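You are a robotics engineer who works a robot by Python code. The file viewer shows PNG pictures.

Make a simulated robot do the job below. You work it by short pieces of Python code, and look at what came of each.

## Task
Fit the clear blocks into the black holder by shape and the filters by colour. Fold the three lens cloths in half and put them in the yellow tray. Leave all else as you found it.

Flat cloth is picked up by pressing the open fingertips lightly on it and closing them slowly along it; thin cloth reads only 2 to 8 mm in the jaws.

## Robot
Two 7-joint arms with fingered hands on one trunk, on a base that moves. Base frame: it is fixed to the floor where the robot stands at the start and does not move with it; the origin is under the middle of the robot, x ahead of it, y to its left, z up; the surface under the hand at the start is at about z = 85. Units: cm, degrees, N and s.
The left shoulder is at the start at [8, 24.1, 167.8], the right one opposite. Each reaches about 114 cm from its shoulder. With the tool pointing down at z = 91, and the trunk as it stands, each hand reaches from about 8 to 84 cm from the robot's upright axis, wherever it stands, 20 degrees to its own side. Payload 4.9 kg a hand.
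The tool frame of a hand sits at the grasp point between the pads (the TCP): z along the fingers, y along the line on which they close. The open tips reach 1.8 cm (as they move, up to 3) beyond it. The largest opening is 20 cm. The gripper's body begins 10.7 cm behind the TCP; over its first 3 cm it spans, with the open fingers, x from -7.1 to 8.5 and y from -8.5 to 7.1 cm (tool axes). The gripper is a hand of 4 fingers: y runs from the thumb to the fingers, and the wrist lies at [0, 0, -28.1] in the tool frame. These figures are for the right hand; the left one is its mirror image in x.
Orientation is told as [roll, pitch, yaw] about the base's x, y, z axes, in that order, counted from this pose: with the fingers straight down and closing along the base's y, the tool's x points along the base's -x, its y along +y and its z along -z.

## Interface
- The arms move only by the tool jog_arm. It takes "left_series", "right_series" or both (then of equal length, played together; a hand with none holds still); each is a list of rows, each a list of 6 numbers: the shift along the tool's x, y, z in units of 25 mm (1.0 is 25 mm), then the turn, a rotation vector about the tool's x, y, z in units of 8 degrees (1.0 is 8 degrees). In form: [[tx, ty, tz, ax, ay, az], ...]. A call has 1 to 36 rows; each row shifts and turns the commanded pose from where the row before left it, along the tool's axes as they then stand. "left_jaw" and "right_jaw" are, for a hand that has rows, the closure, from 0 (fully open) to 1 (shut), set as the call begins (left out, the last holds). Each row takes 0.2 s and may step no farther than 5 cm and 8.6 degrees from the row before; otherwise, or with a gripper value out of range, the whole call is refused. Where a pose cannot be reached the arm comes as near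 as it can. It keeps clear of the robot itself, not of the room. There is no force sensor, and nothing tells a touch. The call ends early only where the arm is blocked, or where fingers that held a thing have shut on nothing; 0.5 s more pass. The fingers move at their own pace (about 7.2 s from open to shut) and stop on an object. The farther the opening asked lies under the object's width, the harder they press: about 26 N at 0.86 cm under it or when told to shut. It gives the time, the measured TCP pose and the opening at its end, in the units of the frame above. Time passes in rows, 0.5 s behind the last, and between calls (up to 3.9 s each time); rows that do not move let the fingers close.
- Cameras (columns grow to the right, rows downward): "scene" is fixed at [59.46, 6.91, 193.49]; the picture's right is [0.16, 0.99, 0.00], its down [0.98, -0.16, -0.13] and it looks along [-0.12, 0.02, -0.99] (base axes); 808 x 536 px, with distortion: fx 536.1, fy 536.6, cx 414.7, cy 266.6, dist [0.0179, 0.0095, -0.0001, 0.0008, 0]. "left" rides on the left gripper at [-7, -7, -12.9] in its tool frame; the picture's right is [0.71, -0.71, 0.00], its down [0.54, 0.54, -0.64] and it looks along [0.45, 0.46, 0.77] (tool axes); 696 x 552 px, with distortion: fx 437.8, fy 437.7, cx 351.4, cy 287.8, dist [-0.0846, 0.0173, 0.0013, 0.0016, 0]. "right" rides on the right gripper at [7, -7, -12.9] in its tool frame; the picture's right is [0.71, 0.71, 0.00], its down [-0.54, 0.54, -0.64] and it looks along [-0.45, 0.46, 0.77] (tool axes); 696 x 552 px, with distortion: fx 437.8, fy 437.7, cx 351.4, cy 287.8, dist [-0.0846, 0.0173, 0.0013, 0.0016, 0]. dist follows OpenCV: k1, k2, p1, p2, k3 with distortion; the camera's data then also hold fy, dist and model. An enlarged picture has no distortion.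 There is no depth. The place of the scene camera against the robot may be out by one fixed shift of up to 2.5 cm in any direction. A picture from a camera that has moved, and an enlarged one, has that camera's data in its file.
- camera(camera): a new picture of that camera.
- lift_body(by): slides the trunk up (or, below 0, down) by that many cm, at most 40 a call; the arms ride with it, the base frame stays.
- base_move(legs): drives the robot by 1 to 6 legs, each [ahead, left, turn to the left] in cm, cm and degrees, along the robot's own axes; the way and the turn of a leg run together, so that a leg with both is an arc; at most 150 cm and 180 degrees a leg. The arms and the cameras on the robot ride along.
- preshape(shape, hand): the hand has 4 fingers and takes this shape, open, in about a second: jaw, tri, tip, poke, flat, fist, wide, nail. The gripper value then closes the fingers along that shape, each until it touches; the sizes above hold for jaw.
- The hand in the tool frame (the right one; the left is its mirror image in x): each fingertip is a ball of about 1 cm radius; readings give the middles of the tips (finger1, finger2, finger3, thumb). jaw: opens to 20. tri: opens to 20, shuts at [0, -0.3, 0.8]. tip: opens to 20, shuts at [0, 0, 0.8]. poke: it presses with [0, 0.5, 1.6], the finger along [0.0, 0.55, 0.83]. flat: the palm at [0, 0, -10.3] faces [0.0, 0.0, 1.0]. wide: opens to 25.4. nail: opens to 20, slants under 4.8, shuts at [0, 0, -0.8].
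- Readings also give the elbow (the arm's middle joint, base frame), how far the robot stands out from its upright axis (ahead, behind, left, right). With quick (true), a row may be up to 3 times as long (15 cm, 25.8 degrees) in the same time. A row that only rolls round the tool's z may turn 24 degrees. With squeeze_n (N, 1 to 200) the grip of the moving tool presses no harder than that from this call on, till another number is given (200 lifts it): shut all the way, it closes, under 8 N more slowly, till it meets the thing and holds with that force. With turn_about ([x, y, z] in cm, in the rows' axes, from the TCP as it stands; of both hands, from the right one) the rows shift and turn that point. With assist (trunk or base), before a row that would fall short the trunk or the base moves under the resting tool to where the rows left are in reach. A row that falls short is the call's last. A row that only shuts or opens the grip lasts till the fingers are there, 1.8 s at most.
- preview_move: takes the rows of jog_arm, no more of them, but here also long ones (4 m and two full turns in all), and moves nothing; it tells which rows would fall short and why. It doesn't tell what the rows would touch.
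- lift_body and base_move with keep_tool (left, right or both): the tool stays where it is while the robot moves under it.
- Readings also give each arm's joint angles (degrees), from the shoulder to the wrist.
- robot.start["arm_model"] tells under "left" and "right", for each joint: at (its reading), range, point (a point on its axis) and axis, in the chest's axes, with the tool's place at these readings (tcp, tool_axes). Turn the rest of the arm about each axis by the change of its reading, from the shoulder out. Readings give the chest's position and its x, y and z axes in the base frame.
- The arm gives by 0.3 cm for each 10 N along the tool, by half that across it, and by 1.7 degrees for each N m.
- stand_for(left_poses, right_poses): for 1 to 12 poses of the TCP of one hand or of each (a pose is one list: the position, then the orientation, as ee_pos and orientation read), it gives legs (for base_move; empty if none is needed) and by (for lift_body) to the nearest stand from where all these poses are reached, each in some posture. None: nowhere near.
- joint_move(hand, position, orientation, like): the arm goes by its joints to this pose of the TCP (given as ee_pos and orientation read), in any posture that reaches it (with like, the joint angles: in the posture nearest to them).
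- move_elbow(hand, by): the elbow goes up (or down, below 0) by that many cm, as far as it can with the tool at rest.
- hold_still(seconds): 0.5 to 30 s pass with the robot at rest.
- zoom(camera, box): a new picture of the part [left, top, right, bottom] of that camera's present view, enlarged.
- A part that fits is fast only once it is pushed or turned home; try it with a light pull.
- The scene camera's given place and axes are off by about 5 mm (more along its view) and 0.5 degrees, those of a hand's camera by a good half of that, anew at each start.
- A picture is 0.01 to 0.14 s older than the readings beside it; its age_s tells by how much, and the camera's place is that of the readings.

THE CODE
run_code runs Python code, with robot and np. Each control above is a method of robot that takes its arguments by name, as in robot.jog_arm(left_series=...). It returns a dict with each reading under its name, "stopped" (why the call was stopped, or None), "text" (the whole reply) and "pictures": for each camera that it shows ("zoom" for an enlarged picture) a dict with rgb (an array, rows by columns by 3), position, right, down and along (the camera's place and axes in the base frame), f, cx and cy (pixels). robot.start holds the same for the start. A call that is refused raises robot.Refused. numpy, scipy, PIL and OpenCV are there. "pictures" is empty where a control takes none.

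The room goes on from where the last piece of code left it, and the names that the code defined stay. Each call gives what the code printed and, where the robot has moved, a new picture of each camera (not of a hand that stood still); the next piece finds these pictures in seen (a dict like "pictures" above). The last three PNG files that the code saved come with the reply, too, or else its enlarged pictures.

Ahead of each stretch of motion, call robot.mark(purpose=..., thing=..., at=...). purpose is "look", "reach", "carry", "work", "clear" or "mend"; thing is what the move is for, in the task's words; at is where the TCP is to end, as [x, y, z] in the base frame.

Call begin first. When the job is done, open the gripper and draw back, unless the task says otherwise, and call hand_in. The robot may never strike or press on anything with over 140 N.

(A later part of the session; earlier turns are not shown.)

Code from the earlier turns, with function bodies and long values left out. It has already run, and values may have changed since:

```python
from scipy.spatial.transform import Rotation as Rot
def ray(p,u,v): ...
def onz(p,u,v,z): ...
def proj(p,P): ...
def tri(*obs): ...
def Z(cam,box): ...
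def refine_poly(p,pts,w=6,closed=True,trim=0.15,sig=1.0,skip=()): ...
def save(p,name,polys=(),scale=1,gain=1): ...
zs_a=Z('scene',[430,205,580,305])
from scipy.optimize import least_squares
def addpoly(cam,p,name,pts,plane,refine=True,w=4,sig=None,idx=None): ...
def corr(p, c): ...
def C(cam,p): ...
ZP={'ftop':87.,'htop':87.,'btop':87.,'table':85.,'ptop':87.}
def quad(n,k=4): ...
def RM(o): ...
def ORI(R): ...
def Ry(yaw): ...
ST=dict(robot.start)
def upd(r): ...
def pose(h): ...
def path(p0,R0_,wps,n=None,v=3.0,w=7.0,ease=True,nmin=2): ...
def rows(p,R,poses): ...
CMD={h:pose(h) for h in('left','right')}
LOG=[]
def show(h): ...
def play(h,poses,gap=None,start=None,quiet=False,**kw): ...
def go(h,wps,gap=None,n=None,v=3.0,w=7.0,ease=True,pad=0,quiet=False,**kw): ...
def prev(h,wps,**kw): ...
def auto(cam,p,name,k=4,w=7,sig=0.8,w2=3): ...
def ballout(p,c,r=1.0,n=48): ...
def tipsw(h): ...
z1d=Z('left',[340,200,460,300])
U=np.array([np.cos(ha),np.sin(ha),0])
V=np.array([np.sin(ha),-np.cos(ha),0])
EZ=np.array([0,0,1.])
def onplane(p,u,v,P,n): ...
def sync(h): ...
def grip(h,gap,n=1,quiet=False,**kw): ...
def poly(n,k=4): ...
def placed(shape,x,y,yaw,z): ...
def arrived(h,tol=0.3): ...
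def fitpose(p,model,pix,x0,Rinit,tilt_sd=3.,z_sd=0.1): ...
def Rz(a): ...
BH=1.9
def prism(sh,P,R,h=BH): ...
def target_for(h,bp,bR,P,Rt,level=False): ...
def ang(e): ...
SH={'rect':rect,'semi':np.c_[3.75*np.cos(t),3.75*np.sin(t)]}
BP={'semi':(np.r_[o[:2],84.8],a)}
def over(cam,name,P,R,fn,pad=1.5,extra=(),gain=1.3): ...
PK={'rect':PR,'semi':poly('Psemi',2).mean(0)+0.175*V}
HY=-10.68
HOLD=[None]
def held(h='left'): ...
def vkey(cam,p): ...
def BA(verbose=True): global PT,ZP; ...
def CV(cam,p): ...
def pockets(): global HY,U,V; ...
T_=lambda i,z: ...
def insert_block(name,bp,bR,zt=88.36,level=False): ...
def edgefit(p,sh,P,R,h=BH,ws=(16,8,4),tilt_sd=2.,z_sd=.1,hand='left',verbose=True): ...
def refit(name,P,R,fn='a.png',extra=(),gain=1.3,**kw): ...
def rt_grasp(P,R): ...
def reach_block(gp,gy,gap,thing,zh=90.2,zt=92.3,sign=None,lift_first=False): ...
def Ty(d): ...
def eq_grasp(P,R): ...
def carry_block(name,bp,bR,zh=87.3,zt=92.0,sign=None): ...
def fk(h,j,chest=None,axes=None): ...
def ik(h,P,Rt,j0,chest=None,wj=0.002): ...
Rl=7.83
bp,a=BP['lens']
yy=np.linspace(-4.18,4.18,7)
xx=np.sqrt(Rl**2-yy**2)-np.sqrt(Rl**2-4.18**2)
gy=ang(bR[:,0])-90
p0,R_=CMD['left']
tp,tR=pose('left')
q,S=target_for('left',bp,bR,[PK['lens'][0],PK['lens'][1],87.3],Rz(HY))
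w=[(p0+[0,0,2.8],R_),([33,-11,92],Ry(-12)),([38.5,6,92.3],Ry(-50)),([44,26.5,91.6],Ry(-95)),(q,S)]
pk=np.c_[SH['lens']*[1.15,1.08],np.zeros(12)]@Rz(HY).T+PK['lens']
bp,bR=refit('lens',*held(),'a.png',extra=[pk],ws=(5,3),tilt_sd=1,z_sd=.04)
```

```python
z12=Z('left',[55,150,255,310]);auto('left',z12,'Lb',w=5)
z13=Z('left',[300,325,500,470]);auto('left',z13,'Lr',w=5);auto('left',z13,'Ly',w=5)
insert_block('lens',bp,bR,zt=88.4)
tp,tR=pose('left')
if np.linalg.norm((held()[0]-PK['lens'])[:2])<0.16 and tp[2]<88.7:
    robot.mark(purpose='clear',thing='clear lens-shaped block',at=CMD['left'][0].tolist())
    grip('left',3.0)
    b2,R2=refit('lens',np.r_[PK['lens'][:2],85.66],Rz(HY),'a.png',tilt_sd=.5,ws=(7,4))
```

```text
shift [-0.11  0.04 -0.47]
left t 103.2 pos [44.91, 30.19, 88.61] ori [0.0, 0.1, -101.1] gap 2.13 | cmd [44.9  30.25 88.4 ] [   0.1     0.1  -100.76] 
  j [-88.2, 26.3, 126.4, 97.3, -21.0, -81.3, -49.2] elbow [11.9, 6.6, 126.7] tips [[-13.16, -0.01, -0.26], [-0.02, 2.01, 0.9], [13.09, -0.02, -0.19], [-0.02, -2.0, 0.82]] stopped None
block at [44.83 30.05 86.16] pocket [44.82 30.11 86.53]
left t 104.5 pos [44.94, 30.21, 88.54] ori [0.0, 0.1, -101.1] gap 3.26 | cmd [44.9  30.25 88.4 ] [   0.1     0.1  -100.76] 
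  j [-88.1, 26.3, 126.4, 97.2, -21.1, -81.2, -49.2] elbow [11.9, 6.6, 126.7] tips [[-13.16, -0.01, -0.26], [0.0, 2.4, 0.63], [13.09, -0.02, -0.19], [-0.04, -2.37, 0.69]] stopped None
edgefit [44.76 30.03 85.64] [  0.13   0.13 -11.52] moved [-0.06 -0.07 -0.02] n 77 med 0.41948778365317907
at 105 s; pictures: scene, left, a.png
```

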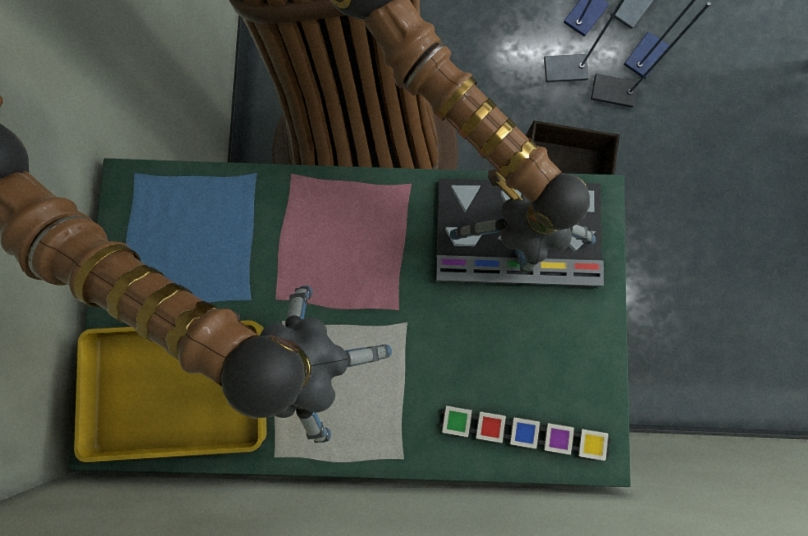

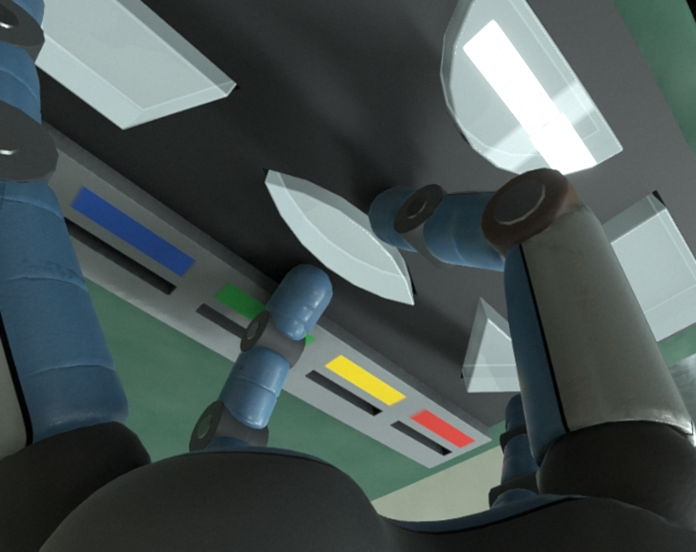

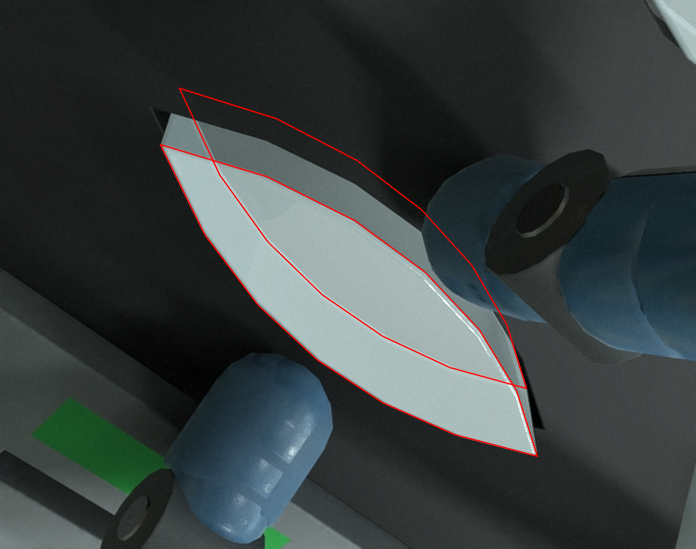

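```python
BA();pockets()
zw=Z('scene',[640,400,775,490]);save(zw,'a.png',gain=1.5);p=C('scene',zw)
fa=np.radians(ang(poly('Fy').mean(0)-poly('Fg').mean(0)));FU=np.array([np.cos(fa),np.sin(fa),0]);FV=np.array([np.sin(fa),-np.cos(fa),0]);print(np.degrees(fa))
for k in 'grbpy': c=quad('F'+k).mean(0);print('  V',c@V)
for k in 'pbgyr': c=quad('S'+k).mean(0);print('  UV',c@U,c@V)
cp=np.array(ST['chest position'])
for dz in(-20,-25,-30,-35,-40):
    ch=cp+[0,0,dz];print(dz)
    for P,y in[(poly('Fy').mean(0)-2*FU+[0,0,.55],-108),(poly('Fg').mean(0)-2*FU+[0,0,.55],-108),(poly('Sp').mean(0)+[0,0,5],-10.7),(poly('Sr').mean(0)+[0,0,5],-10.7)]:
        j,e=ik('left',P,Ry(y),np.array([-40,50,90,70,-50,-90,0.]),ch);print('   ',j.round(0),round(e,2),fk('left',j,ch)[2][3].round(0))
```

```text
rms 0.42098377703430123 worst [('scene', 'Brect3', [-0.4, -1.9]), ('left', 'Lb3', [-1.6, -0.1]), ('right', 'brect2', [-1.4, 1.5]), ('scene', 'Beq2', [1.4, -1.0])]
scene [ 0.19  0.08 -0.11] [-0.59  1.55  0.31] sd [0.19 0.19 0.09] [0.34 0.36 0.21]
left [-0.02 -0.04  0.08] [ 0.08 -0.09 -0.51] sd [0.07 0.08 0.08] [0.04 0.06 0.07]
right [-0.15 -0.   -0.04] [-0.16 -0.09  0.28] sd [0.11 0.12 0.12] [0.12 0.1  0.13]
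{'ftop': 86.58, 'htop': 87.47, 'btop': 86.71, 'table': 84.83, 'ptop': 86.54}
[ 28.83  25.26 102.41] [-0.04 -0.02  0.02] [ 0.01  0.01 -0.01]
[ 36.8   24.63 102.54] [-0.02  0.02 -0.01] [ 0.   -0.   -0.01]
[ 49.74  29.68 105.47] [ 0.01 -0.01  0.02] [ 0.   -0.01 -0.  ]
[ 50.93  24.76 102.54] [-0.   -0.    0.01] [-0.01  0.01 -0.  ]
[ 55.77  42.36 102.64] [ 0.01 -0.   -0.01] [-0.01 -0.01  0.01]
[ 61.63   8.82 105.99] [ 0.01  0.01 -0.01] [-0.    0.    0.01]
[ 64.74  26.69 121.96] [ 0.03 -0.01 -0.01] [ 0.01 -0.01 -0.01]
[ 55.33 -16.85 121.93] [-0.02 -0.   -0.01] [-0.01 -0.01  0.01]
[ 59.46   6.91 193.49] [ 0.  0. -0.] [-0.  0.  0.]
71.7727904429228
Fg [78.09 11.79 86.58] [5.   5.01 5.02 5.01] [  71.86  -18.03 -108.13  161.72]
  V 74.51523471210355
Fr [80.15 18.05 86.58] [4.99 5.   5.04 5.02] [  71.69  -17.86 -108.16  161.65]
  V 75.3726321154674
Fb [82.21 24.33 86.58] [5.01 5.   5.02 4.99] [  72.09  -18.11 -107.99  161.87]
  V 76.2221733965458
Fp [84.28 30.59 86.58] [5.   5.03 5.04 4.99] [  72.15  -17.99 -108.27  161.49]
  V 77.08207179167417
Fy [86.34 36.85 86.58] [5.   5.02 5.01 5.01] [  72.15  -18.19 -107.99  161.75]
  V 77.94355137334199
Sp [49.2  15.83 87.47] [5.27 0.74 5.26 0.73] [  79.38  -10.94 -100.68  169.41]
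  UV 24.740513601548564 45.38009796916248
Sb [50.44 22.3  87.47] [5.27 0.73 5.27 0.75] [  79.25  -11.18 -100.56  169.02]
  UV 31.32434041687219 45.38458185533114
Sg [51.67 28.78 87.47] [5.26 0.73 5.26 0.74] [  79.27  -11.   -100.62  169.23]
  UV 37.92287013495276 45.38467311594338
Sy [52.9  35.25 87.47] [5.25 0.73 5.26 0.74] [  79.19  -11.41 -100.73  168.07]
  UV 44.51033287213595 45.381929107945645
Sr [54.13 41.72 87.47] [5.25 0.73 5.25 0.73] [  79.28  -11.36 -100.65  168.42]
  UV 51.093781545900555 45.382619845272544
-20
    [ -7.  62.  72.  30. -60. -75. -41.] 0.0 [ 48.  23. 128.]
    [-43.  53.  74.  61. -50. -84. -33.] 0.0 [ 37.   2. 122.]
    [-76.  65. 114. 120. -56. -84.  28.] 0.0 [ 21. -14. 127.]
    [-41.  52. 100. 109. -52. -94.   9.] 0.0 [ 37.   4. 120.]
-25
    [-12.  63.  71.  41. -58. -81. -45.] 0.0 [ 48.  20. 124.]
    [-45.  54.  73.  67. -51. -90. -35.] 0.0 [ 37.   1. 118.]
    [-77.  65. 109. 124. -59. -89.  28.] 0.0 [ 21. -14. 123.]
    [-41.  55.  96. 113. -55. -99.   7.] 0.0 [ 38.   4. 117.]
-30
    [-15.  64.  70.  48. -58. -87. -48.] 0.0 [ 48.  17. 120.]
    [-46.  56.  71.  72. -52. -95. -37.] 0.0 [ 37.  -0. 114.]
    [-77.  65. 103. 127. -63. -95.  28.] 0.0 [ 21. -14. 118.]
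    [ -39.   57.   92.  116.  -59. -103.    5.] 0.0 [ 39.   4. 113.]
-35
    [-16.  66.  68.  53. -58. -92. -50.] 0.0 [ 49.  16. 116.]
    [-46.  59.  69.  75. -54. -99. -38.] 0.0 [ 38.  -1. 111.]
    [ -76.   65.   96.  130.  -67. -102.   27.] 0.0 [ 21. -14. 114.]
    [ -38.   60.   87.  119.  -64. -106.    3.] 0.0 [ 41.   4. 111.]
-40
    [-17.  68.  67.  57. -59. -96. -51.] 0.0 [ 49.  15. 113.]
    [ -46.   61.   67.   78.  -56. -103.  -40.] 0.0 [ 38.  -2. 108.]
    [ -75.   65.   88.  132.  -72. -107.   25.] 0.0 [ 23. -14. 109.]
    [ -36.   63.   82.  120.  -70. -109.    0.] 0.0 [ 43.   4. 108.]
at 105 s; pictures: a.png
```

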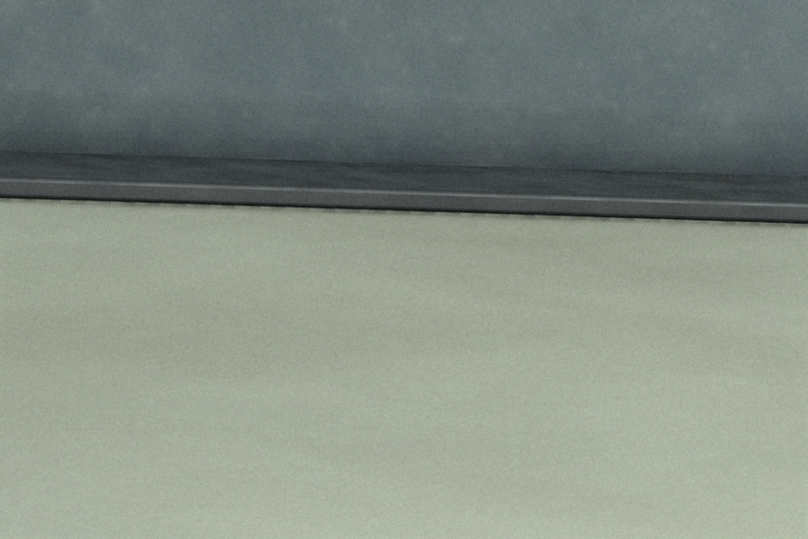

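```python
A=onz(p,400,162,0);print('foot',A@V,'top',onplane(p,400,192,A,V));zt_=onplane(p,400,192,A,V)[2];WALLV=onz(p,400,211,zt_)@V;print('wall V',WALLV)
def go2(wl,wr,gl=None,gr=None,n=None,v=3.,w=7.,pad=0,ease=True,quiet=False,preview=False,**kw):
    N=max(len(path(*CMD['left'],wl,n=n,v=v,w=w,ease=ease)),len(path(*CMD['right'],wr,n=n,v=v,w=w,ease=ease)))
    pl=path(*CMD['left'],wl,n=N,v=v,w=w,ease=ease);pr=path(*CMD['right'],wr,n=N,v=v,w=w,ease=ease)
    return play2(pl+[pl[-1]]*pad,pr+[pr[-1]]*pad,gl,gr,quiet,preview,**kw)
def play2(pl,pr,gl=None,gr=None,quiet=False,preview=False,**kw):
    rl=rows(*CMD['left'],pl);rr=rows(*CMD['right'],pr);assert len(rl)==len(rr)
    if preview:
        k=int(np.ceil(len(rl)/36));ix=list(range(len(pl)-1,-1,-k))[::-1]
        rl=rows(*CMD['left'],[pl[i] for i in ix]);rr=rows(*CMD['right'],[pr[i] for i in ix])
        print(len(pl),robot.preview_move(left_series=rl.tolist(),right_series=rr.tolist())['text']);return
    for i in range(0,len(rl),36):
        a=dict(left_series=rl[i:i+36].tolist(),right_series=rr[i:i+36].tolist())
        if gl is not None: a['left_jaw']=float(np.clip(1-gl/20,0,1))
        if gr is not None: a['right_jaw']=float(np.clip(1-gr/20,0,1))
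        r=upd(robot.jog_arm(**a,**kw))
        if r['stopped']: sync('left');sync('right');break
    else: CMD['left']=pl[-1];CMD['right']=pr[-1]
    LOG.append({k:v for k,v in r.items() if k!='pictures'})
    if not quiet: show('left');show('right')
    return r
sync('right');p0,R_=CMD['left']
robot.mark(purpose='clear',thing='clear lens-shaped block',at=[50,28,94])
go2([(p0+[0,0,2.5],R_),([50,28,94],Ry(-102))],[([65,-21,101],Ry(-10.7))],gr=14)
robot.mark(purpose='reach',thing='filters',at=[50,28,94])
r=upd(robot.lift_body(by=-25,keep_tool='both'));sync('left');sync('right');print(r['text'])
```

```text
foot 86.15099990501984 top [105.86  95.57  11.23]
wall V 87.1624904578467
left t 107.2 pos [49.97, 27.97, 94.0] ori [-0.2, 0.1, -102.3] gap 2.97 | cmd [50. 28. 94.] [   0.    0. -102.] 
  j [-82.9, 24.9, 113.4, 99.6, -22.8, -89.2, -44.6] elbow [13.9, 7.3, 126.6] tips [[-14.64, -0.03, -1.29], [0.01, 2.38, 0.85], [14.58, -0.02, -1.29], [-0.03, -2.48, 0.8]] stopped None
right t 107.2 pos [64.94, -20.93, 101.14] ori [-0.3, -0.1, -10.5] gap 13.9 | cmd [ 65. -21. 101.] [  0.    0.  -10.7] 
  j [49.3, 38.9, -86.7, 86.5, 38.4, -89.3, -43.5] elbow [29.6, -42.8, 133.2] tips [[7.92, 0.12, 0.8], [-0.04, 7.92, 0.78], [-7.9, -0.03, 0.81], [0.01, -7.9, 0.89]] stopped None
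t: 111.3
left_ee_pos: [50.05, 27.93, 94.09]
left_orientation: [-0.1, 0.1, -102.3]
left_finger_gap: 2.97
left_shape: tip
left_fingertips: [[-14.64, -0.03, -1.29], [0.01, 2.38, 0.85], [14.58, -0.02, -1.29], [-0.03, -2.48, 0.8]]
left_joint angles: [-67.5, 37.4, 94.0, 125.8, -42.1, -115.3, -61.1]
left_elbow: [22.1, 0.8, 107.4]
right_ee_pos: [64.92, -20.94, 101.2]
right_orientation: [-0.2, -0.1, -10.5]
right_finger_gap: 13.9
right_shape: jaw
right_fingertips: [[7.92, 0.12, 0.8], [-0.04, 7.92, 0.78], [-7.9, -0.03, 0.81], [0.01, -7.9, 0.89]]
right_joint angles: [45.9, 50.3, -73.0, 106.6, 52.8, -113.5, -33.1]
right_elbow: [35.3, -46.6, 115.4]
trunk travel left (down, up): [-44.6, 39.4]
robot x, y, heading: [-0.36, -0.06, -0.1]
stands out: [76.0, 30.0, 44.0, 56.0]
chest position: [0.56, -0.18, 143.03]
chest axes: [[1.0, 0.0, -0.004], [0.0, 1.0, 0.0012], [0.004, -0.0012, 1.0]]
at 111 s; pictures: scene, right, left
```

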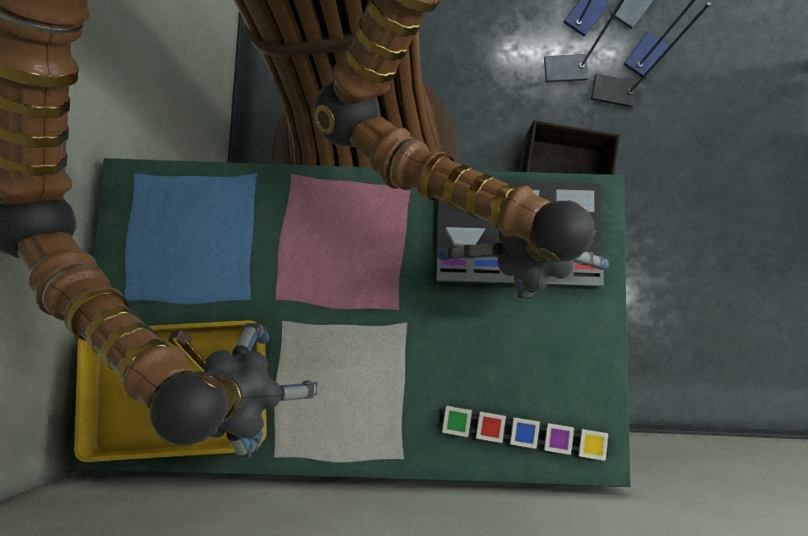

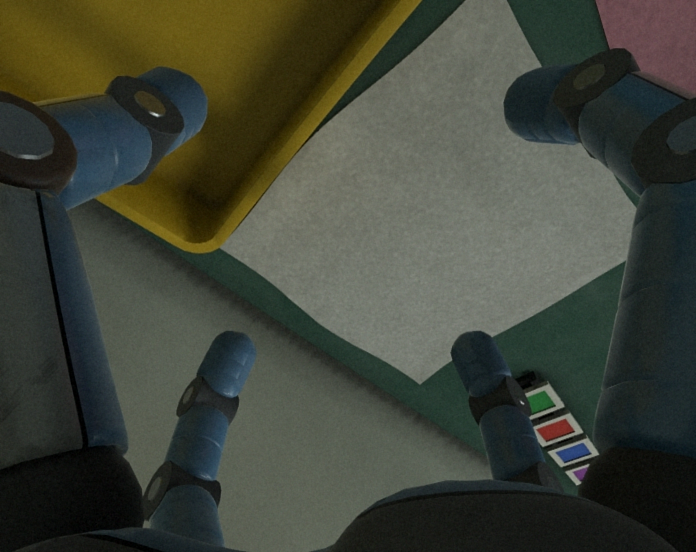

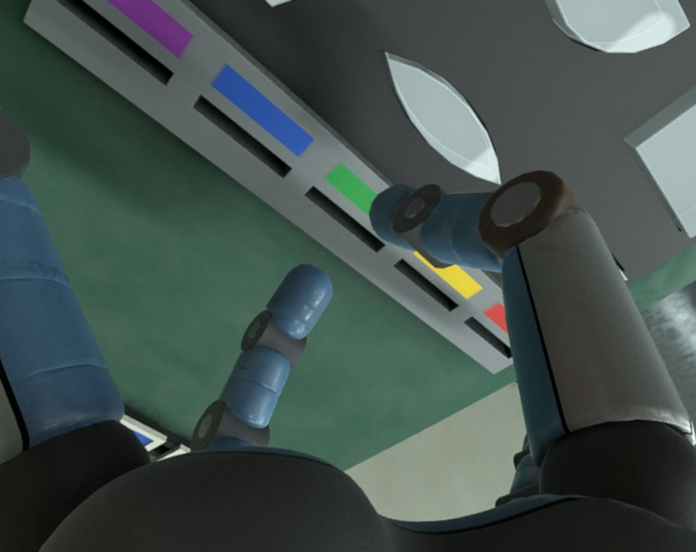

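```python
SH['f']=np.array([[-1,-1],[1,-1],[1,1],[-1,1]])*2.5;FH=0.5
FY=np.degrees(fa)
def over(cam,name,P,R,fn,pad=1.5,extra=(),gain=1.3,h=None):
    h=h or (FH if name=='f' else BH)
    pr=prism(SH[name],P,R,h);q=proj(C(cam,robot.camera(camera=cam)['pictures'][cam]),np.vstack(pr))
    c=(q.min(0)+q.max(0))/2;w=max((q.max(0)-q.min(0))*[1,696/552])*pad/2;w=max(w,58)
    b=[c[0]-w,c[1]-w*552/696,c[0]+w,c[1]+w*552/696]
    b=[int(np.clip(v,0,m)) for v,m in zip(b,[696,552,696,552])]
    z=Z(cam,b);p=C(cam,z);save(z,fn,[proj(p,x) for x in list(pr)+list(extra)],gain=gain);return p
G=0.45
def f_grasp(k):
    c=poly('F'+k).mean(0);return c-(2.5-G)*FU+[0,0,-0.25+0.8],Ry(FY-180)
gp,S=f_grasp('g')
w=[([70,13.5,93],Ry(-107)),(gp+[0,0,2.3],S)]
prev('left',w+[(gp,S),(gp+[0,0,7],S),([62,22,95],Ry(-60)),([52,29,93],Ry(-10.7))],v=4.8,w=8.3)
robot.mark(purpose='reach',thing='green filter',at=(gp+[0,0,2.3]).tolist())
go('left',w,gap=6.6)
fc=poly('Fg').mean(0)-[0,0,FH]
pz=over('left','f',fc,Rz(FY),'a.png',gain=1.0)
```

```text
29 every row is in reach
left fingertips at the last pose, as now bent (base frame): [[66.3, 26.3, 94.3], [52.4, 31.3, 92.2], [37.6, 31.6, 94.3], [51.5, 26.5, 92.2]]
left t 114.6 pos [77.42, 9.84, 89.38] ori [-0.3, 0.1, -108.2] gap 6.62 | cmd [77.45  9.84 89.43] [   0.      0.   -108.23] 
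  j [-47.7, 60.5, 81.3, 71.4, -59.5, -88.0, -40.1] elbow [37.4, -2.1, 121.3] tips [[-14.64, -0.03, -1.29], [-0.03, 4.23, 0.82], [14.58, -0.02, -1.29], [-0.01, -4.29, 0.74]] stopped None
at 115 s; pictures: scene, left, a.png
```

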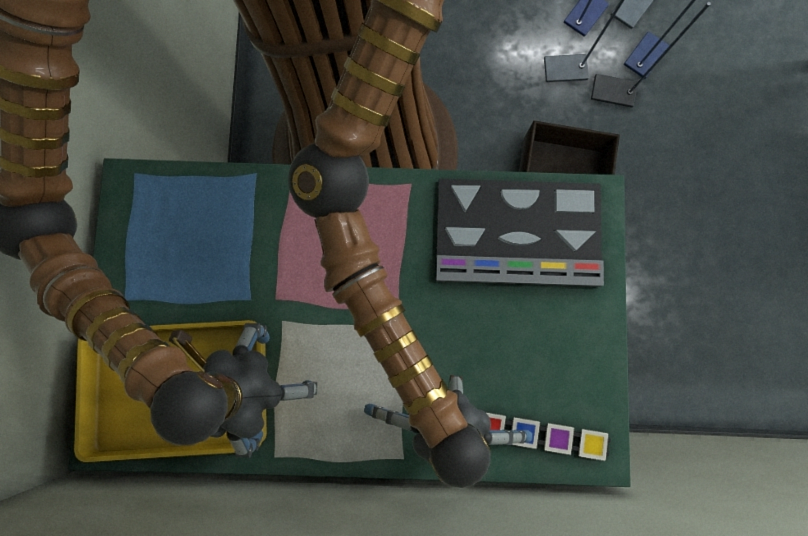

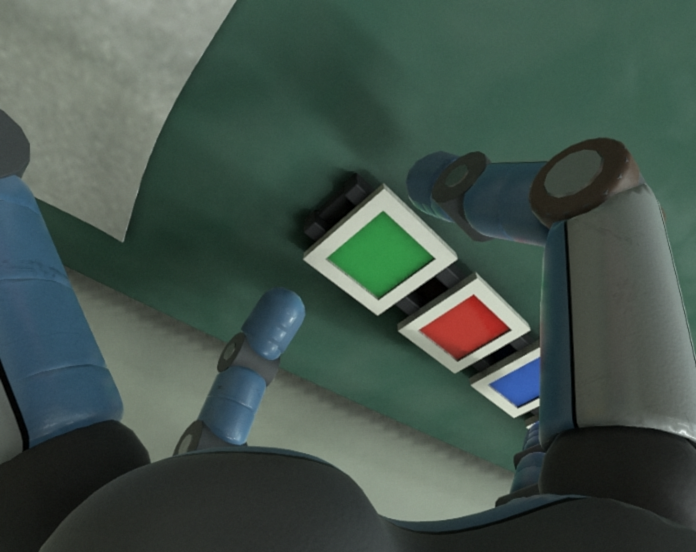

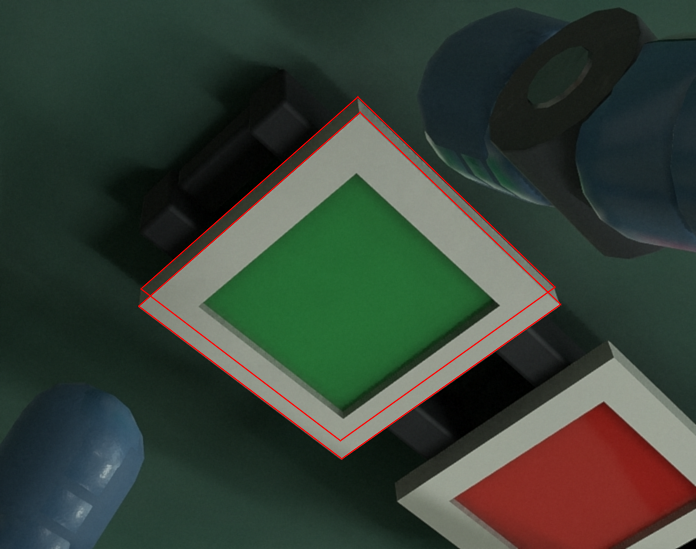

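```python
fp,fR=edgefit(pz,SH['f'],fc,Rz(FY),h=FH,tilt_sd=.05,z_sd=.05,ws=(5,3))
robot.mark(purpose='reach',thing='green filter',at=gp.tolist())
sync('left');go('left',[(gp,S)],v=0.8)
T=tipsw('left');print('tips vs filter',[(np.round((t-poly('Fg').mean(0))@np.c_[FU,FV,EZ],2)) for t in T[[1,3]]])
```

```text
edgefit [78.11 11.79 86.08] [ 0.   -0.   71.69] moved [ 0.02 -0.    0.  ] n 131 med 0.035485219691213425
left t 116.6 pos [77.49, 9.75, 87.16] ori [0.3, -0.3, -108.3] gap 6.62 | cmd [77.45  9.84 87.13] [   0.      0.   -108.23] 
  j [-47.2, 59.1, 81.8, 69.7, -57.8, -86.1, -39.6] elbow [37.3, -1.5, 120.4] tips [[-14.64, -0.03, -1.29], [-0.03, 4.23, 0.82], [14.58, -0.02, -1.29], [-0.01, -4.29, 0.74]] stopped None
tips vs filter [array([-2.16,  4.3 , -0.21]), array([-2.13, -4.22, -0.18])]
at 117 s; pictures: scene, left
```

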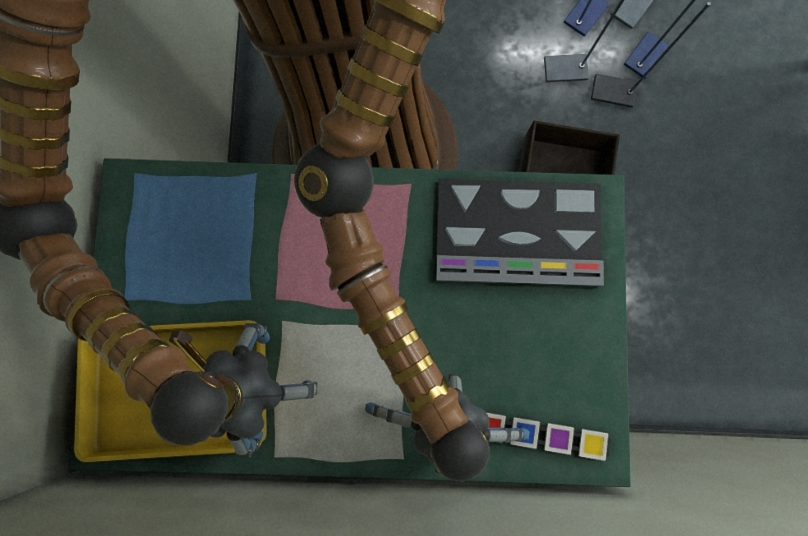

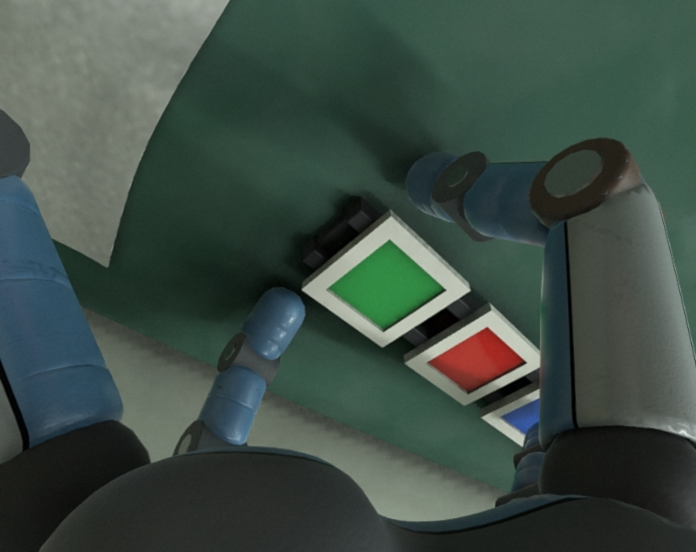

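```python
grip('left',4.4,squeeze_n=1)
def frefit(P,R,fn='a.png',extra=(),gain=1.1,**kw):
    p=over('left','f',P,R,fn);P,R=edgefit(p,SH['f'],P,R,h=FH,**kw)
    save(p,fn,[proj(p,q) for q in list(prism(SH['f'],P,R,FH))+list(extra)],gain=gain);return P,R
fp,fR=frefit(fp,fR,ws=(12,6,3),tilt_sd=1,z_sd=.05)
T=tipsw('left');print([fR.T@(t-fp) for t in T[[1,3]]])
```

```text
left t 118.0 pos [77.48, 9.76, 87.15] ori [0.2, -0.3, -108.3] gap 4.95 | cmd [77.45  9.84 87.13] [   0.      0.   -108.23] 
  j [-47.2, 59.1, 81.8, 69.7, -57.8, -86.1, -39.6] elbow [37.3, -1.5, 120.4] tips [[-13.98, 0.03, -0.78], [0.0, 3.45, 0.85], [14.27, 0.01, -1.08], [0.01, -3.27, 0.79]] stopped None
edgefit [77.93 11.74 86.25] [-2.07  1.58 70.93] moved [-0.18 -0.04  0.17] n 104 med 0.2683044524069372
[array([-1.98, -3.67, -0.13]), array([-2.06,  3.04,  0.15])]
at 118 s; pictures: scene, left, a.png
```

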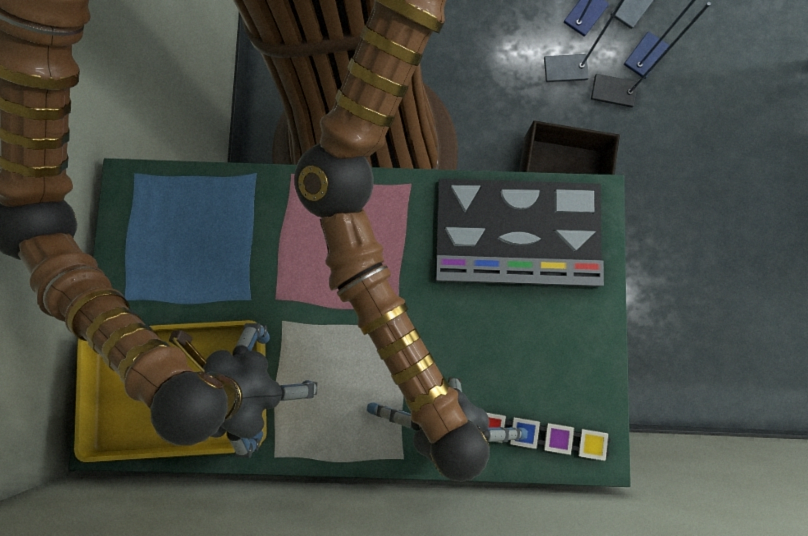

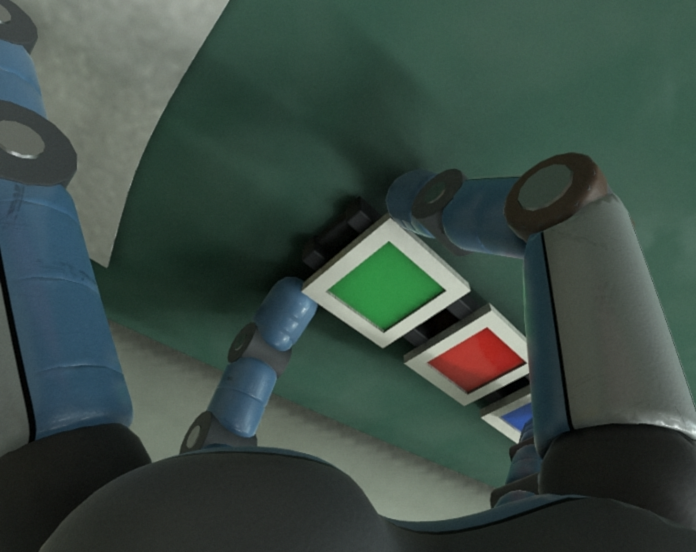

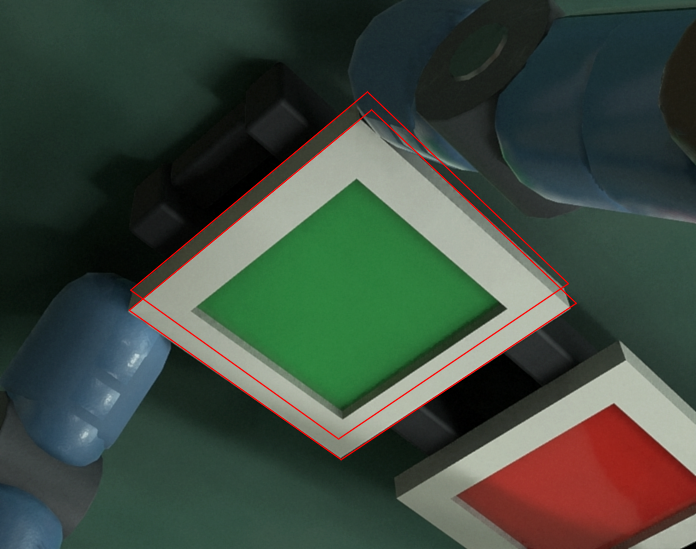

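```python
p0,R_=CMD['left']
robot.mark(purpose='carry',thing='green filter',at=(p0+[0,0,6]).tolist())
go('left',[(p0+[0,0,6],R_)],v=1.0)
zf=Z('left',[250,150,520,400]);save(zf,'a.png',gain=1.2)
```

```text
left t 119.9 pos [77.41, 9.77, 93.2] ori [0.3, -0.2, -108.3] gap 4.8 | cmd [77.45  9.84 93.13] [   0.      0.   -108.23] 
  j [-48.6, 62.0, 79.9, 75.1, -59.9, -91.3, -41.8] elbow [37.4, -3.1, 122.51] tips [[-13.77, 0.02, -0.54], [0.0, 3.45, 0.85], [14.1, 0.02, -1.02], [0.01, -3.27, 0.79]] stopped None
at 120 s; pictures: scene, left, a.png
```

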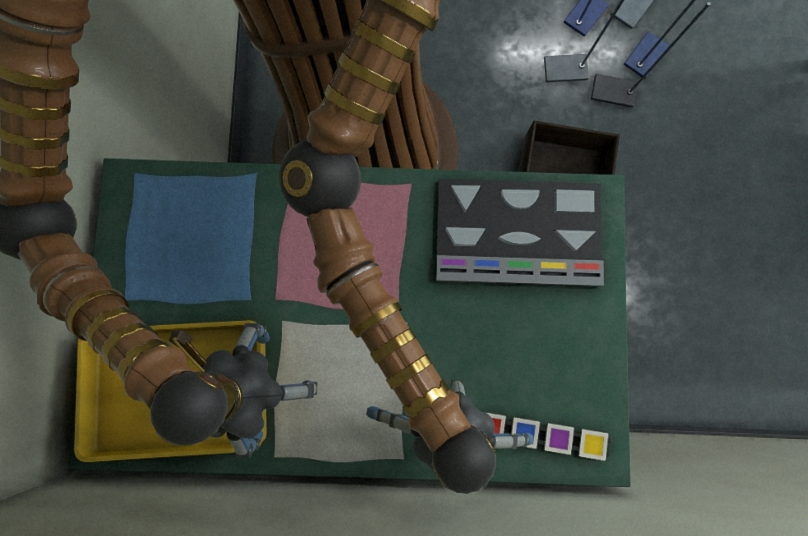

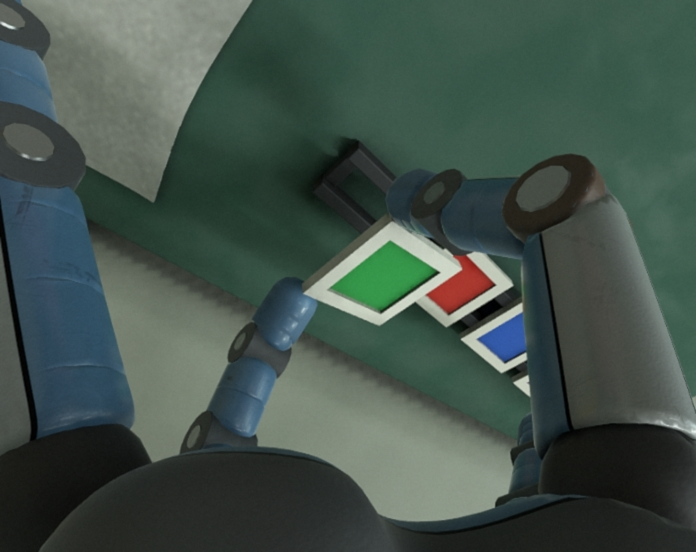

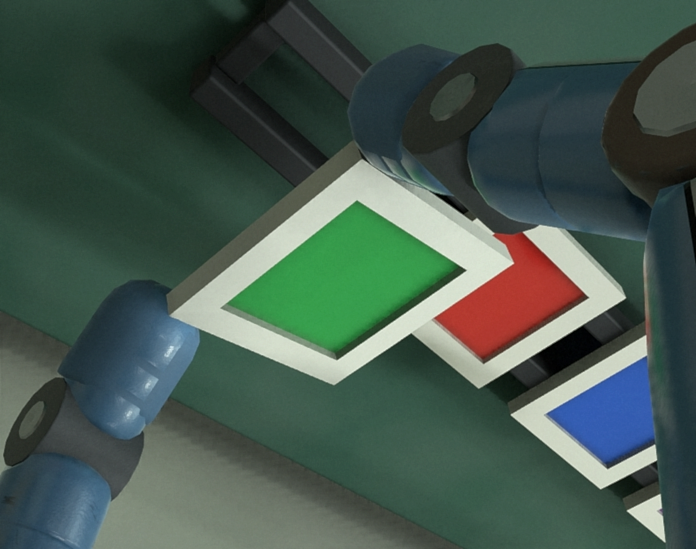

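```python
def fpnp(p,obs,ang0,h='left'):
    """obs: {(sx,sy,top):(u,v)}; filter frame: x to the far end, y to the thumb, origin mid-bottom. returns P,R and prints in-hand state"""
    tp,tR=pose(h);R0f=tR@np.diag([1.,-1,-1])@Ty(ang0)
    P0=tp+0.8*tR[:,2]+R0f@[2.12,0,-.25]
    m=np.array([[2.5*a,2.5*b,FH*c] for a,b,c in obs]);px=np.array(list(obs.values()),float)
    def f(x):
        R=Rot.from_rotvec(x[3:]).as_matrix()@R0f;pin=R.T@(tp+0.8*tR[:,2]-x[:3])
        return np.r_[((proj(p,m@R.T+x[:3])-px)/1.5).ravel(),(pin-[-2.12,0,.25])/[.3,.3,.15]]
    s=least_squares(f,np.r_[P0,0,0,0.]);R=Rot.from_rotvec(s.x[3:]).as_matrix()@R0f
    print('res',np.abs(s.fun[:-3]).max()*1.5);return fstate(s.x[:3],R,h)
def fstate(P,R,h='left'):
    tp,tR=pose(h);HOLD[0]=(tR.T@(P-tp),tR.T@R);x=tR.T@R[:,0]
    print('droop in hand %.1f'%np.degrees(np.arctan2(x[2],x[0])),'skew %.1f'%np.degrees(np.arcsin(x[1])),'twist %.1f'%np.degrees(np.arcsin((tR.T@R[:,2])[1])),'pinch in filter',R.T@(tp+0.8*tR[:,2]-P))
    return P,R
fp,fR=fpnp(C('left',zf),{(-1,1,1):(362,160),(-1,-1,1):(168,314),(1,-1,1):(333,385),(1,1,1):(514,263),(-1,1,0):(357,143),(-1,-1,0):(168,296)},15)
BARV=onz(C('scene',zs_a),400,413,ZP['htop'])@V;print(BARV,onz(C('left',z1d),348,314,ZP['htop'])@V)
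```

```text
res 2.1386286440397555
droop in hand 17.3 skew -0.3 twist 1.1 pinch in filter [-2.26  0.04  0.34]
47.31322507432354 47.471472244985335
at 120 s; pictures: none, as the robot has not moved
```

```python
BARV=47.45
SU={k:poly('S'+k).mean(0)@U for k in 'pbgyr'};SV=np.mean([poly('S'+k).mean(0)@V for k in 'pbgyr'])
def uv(u,v,z): return u*U+v*V+z*EZ
p0,R_=CMD['left'];q=uv(SU['g'],52.8,91.6)
robot.mark(purpose='carry',thing='green filter',at=q.tolist())
go('left',[([71,15.5,93.5],Ry(-90)),(q+[2,-2,1.0],Ry(-22)),(q,Ry(HY))],w=7.5)
zf=Z('left',[250,130,520,380]);save(zf,'a.png',gain=1.2)
```

```text
left t 123.5 pos [58.92, 27.35, 91.52] ori [-0.2, -0.2, -10.7] gap 4.77 | cmd [58.95 27.4  91.6 ] [  0.     0.   -10.76] 
  j [-54.5, 65.1, 102.8, 111.3, -61.8, -88.1, 19.2] elbow [34.6, -6.3, 123.2] tips [[-13.77, 0.02, -0.54], [0.0, 3.45, 0.85], [14.1, 0.02, -1.02], [0.01, -3.27, 0.79]] stopped None
at 124 s; pictures: scene, left, a.png
```

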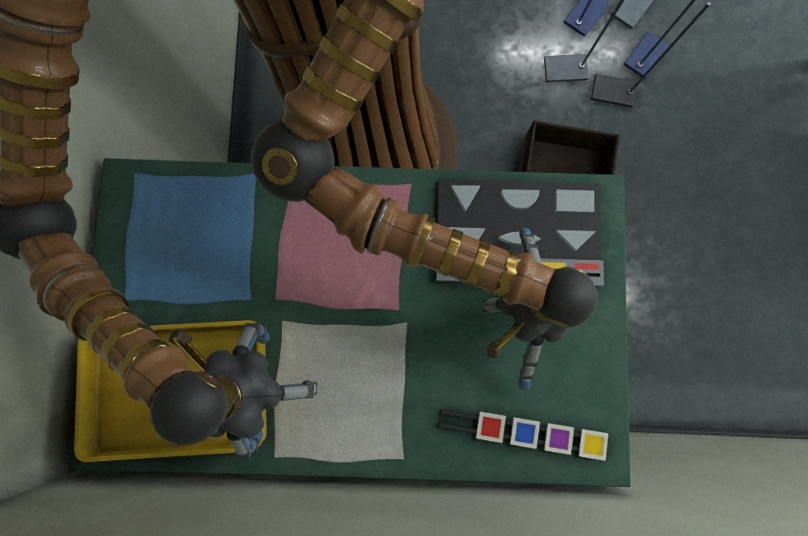

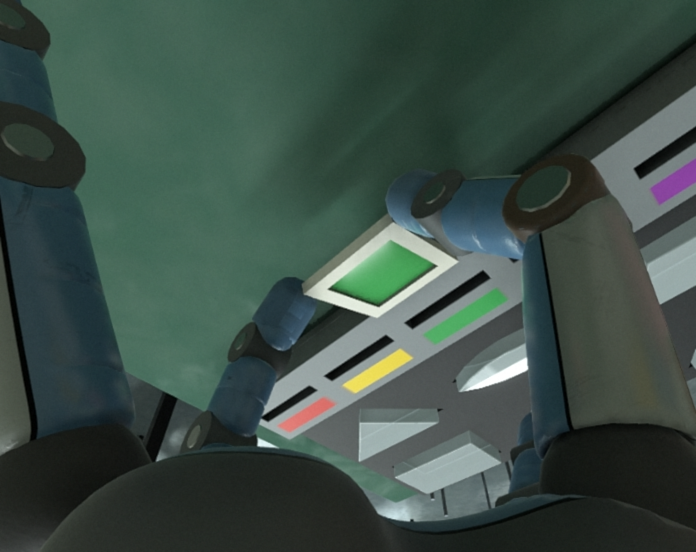

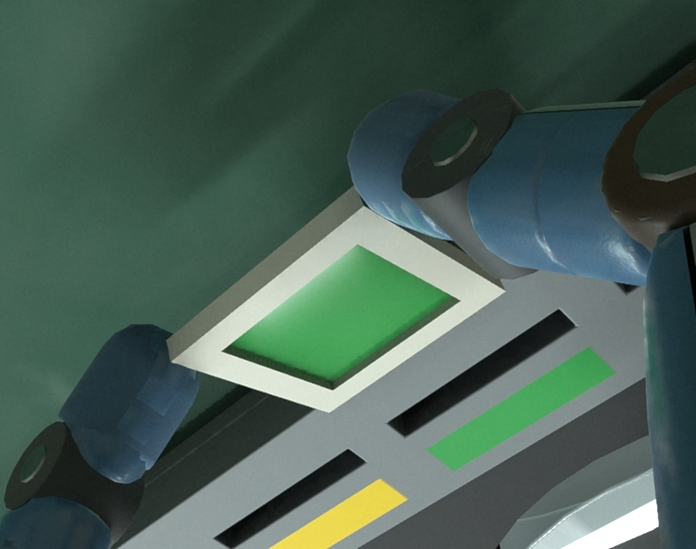

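```python
fp,fR=fpnp(C('left',zf),{(-1,1,1):(364,206),(-1,-1,1):(169,361),(1,-1,1):(330,413),(1,1,1):(505,290),(-1,1,0):(354,187),(-1,-1,0):(167,340)},22)
```

```text
res 1.8777275543336032
droop in hand 22.7 skew -0.5 twist 0.7 pinch in filter [-2.3   0.07  0.29]
at 124 s; pictures: none, as the robot has not moved
```

```python
def swing(k,L,t,a0,zc0=86.35,zc1=86.85,n=9,aend=90):
    al=np.radians(np.linspace(a0,aend,n));zc=np.linspace(zc0,zc1,n)
    return [(uv(SU[k],BARV+L*np.cos(a)+t*np.sin(a),z+L*np.sin(a)-t*np.cos(a)+0.8),Ry(HY)) for a,z in zip(al,zc)]
arc=swing('g',4.8,0.21,23)
sync('left')
robot.mark(purpose='work',thing='green filter',at=arc[-1][0].tolist())
w=[(arc[0][0]+0.45*V,arc[0][1])]
ps=path(*CMD['left'],w,v=1.2)+path(*w[0],arc,v=0.6)
play('left',ps)
zf=Z('left',[250,130,520,380]);save(zf,'a.png',gain=1.2)
```

```text
left t 127.4 pos [53.95, 28.39, 92.47] ori [-0.1, -0.1, -10.8] gap 4.82 | cmd [53.9  28.36 92.45] [  0.     0.   -10.76] 
  j [-57.4, 64.6, 105.3, 119.4, -60.2, -90.2, 13.8] elbow [32.9, -7.4, 122.6] tips [[-13.77, 0.02, -0.54], [0.0, 3.45, 0.85], [14.1, 0.02, -1.02], [0.01, -3.27, 0.79]] stopped None
at 127 s; pictures: scene, left, a.png
```

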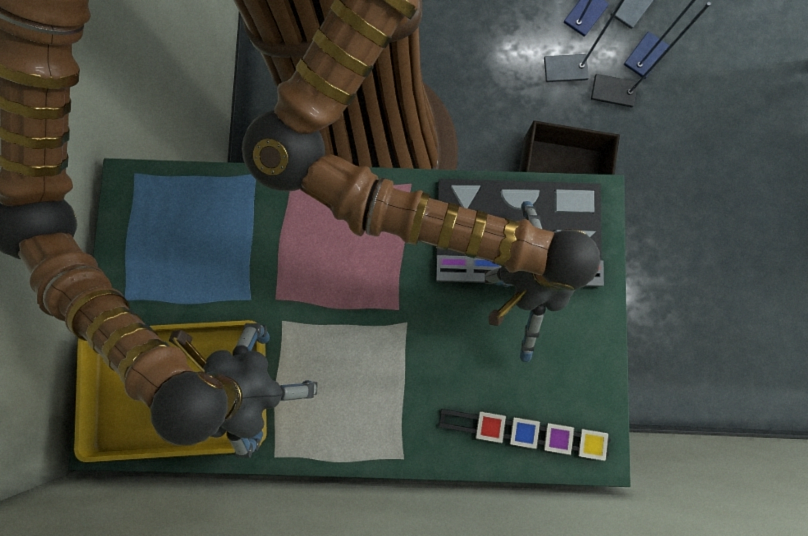

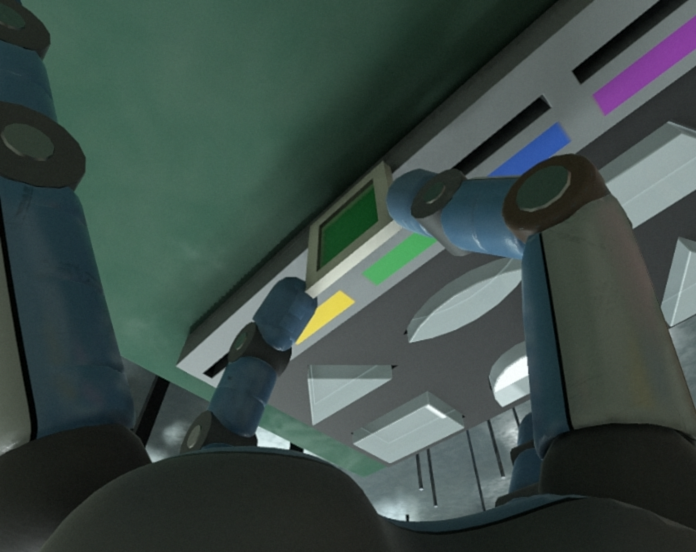

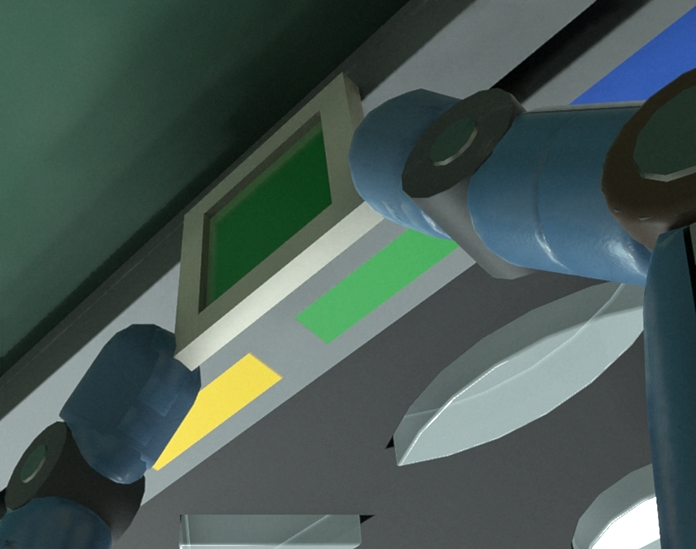

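```python
W_=0.708
fp,fR=fpnp(C('left',zf),{(1,1,0):(344,72),(1,-1,0):(184,214),(-1,-1,0):(174,356),(-1,-1,1):(191,371),(1,1,1):(359,88),(W_,W_,0):(320,111),(-W_,W_,0):(331,203),(-W_,-W_,0):(199,314),(W_,-W_,0):(204,214)},90)
def fwire(P,R): return prism(SH['f'],P,R,FH)+[prism(SH['f']*W_,P,R,FH)[0]]
zf=Z('left',[270,150,450,305]);p=C('left',zf);save(zf,'a.png',gain=2);save(zf,'b.png',[proj(p,q) for q in fwire(fp,fR)],gain=2)
def fbot(P,R): 
    b=P+R@[2.5,0,.25];return np.array([b@U,b@V,b[2]])
print(fbot(fp,fR),SU['g'],SV)
```

```text
res 1.749395744745243
droop in hand 91.8 skew 0.1 twist 0.4 pinch in filter [-2.33 -0.    0.11]
[37.96 47.73 86.84] 37.92287013495276 45.382780378731034
at 127 s; pictures: a.png, b.png
```

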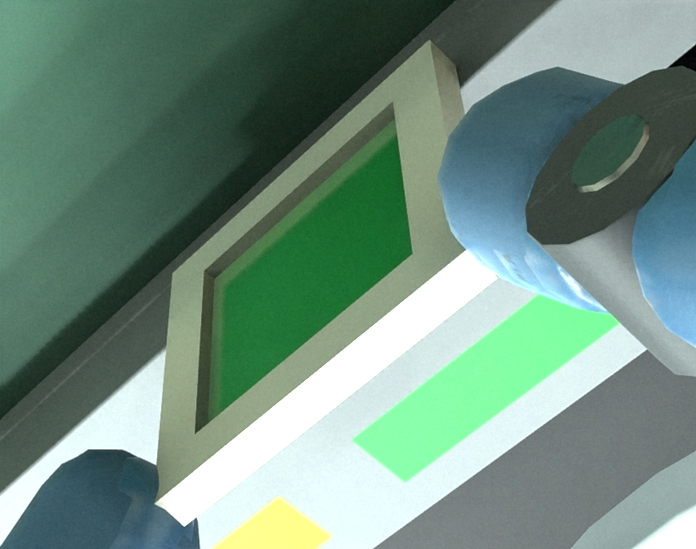

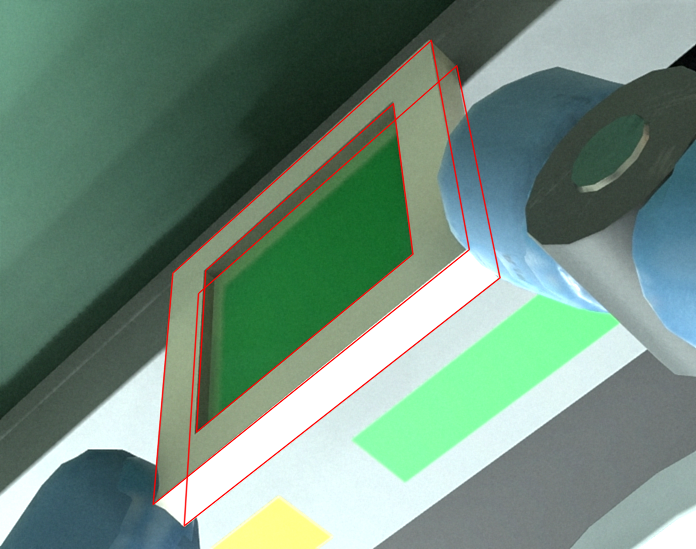

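```python
RF=np.stack([-EZ,-U,-V],1)
def ftarget(k,zb,du=0,dv=0):
    P=uv(SU[k]+du,SV+dv,zb)-RF@[2.5,0,.25]
    S=RF@HOLD[0][1].T;return P-S@HOLD[0][0],S
sync('left');p0,R_=CMD['left'];q,S=ftarget('g',87.8)
robot.mark(purpose='carry',thing='green filter',at=q.tolist())
go('left',[(np.r_[(p0+0.08*V)[:2],q[2]+0.15],R_),(q+[0,0,.25]+0.9*V,S),(q,S)],v=0.6)
zf=Z('left',[270,150,450,305]);p=C('left',zf);save(zf,'a.png',gain=2);save(zf,'b.png',[proj(p,q) for q in fwire(*held())+[poly('Sg'),poly('Lg')]],gain=2)
print(fbot(*held()),SU['g'],SV)
```

```text
left t 129.4 pos [51.74, 28.73, 93.46] ori [-0.1, 1.8, -10.3] gap 4.82 | cmd [51.83 28.76 93.43] [ -0.1    1.85 -10.35] 
  j [-58.1, 65.1, 105.4, 121.9, -62.4, -91.5, 12.7] elbow [32.6, -7.8, 123.0] tips [[-13.77, 0.02, -0.54], [0.0, 3.45, 0.85], [14.1, 0.02, -1.02], [0.01, -3.27, 0.79]] stopped None
[37.88 45.31 87.83] 37.92287013495276 45.382780378731034
at 129 s; pictures: scene, left, a.png, b.png
```

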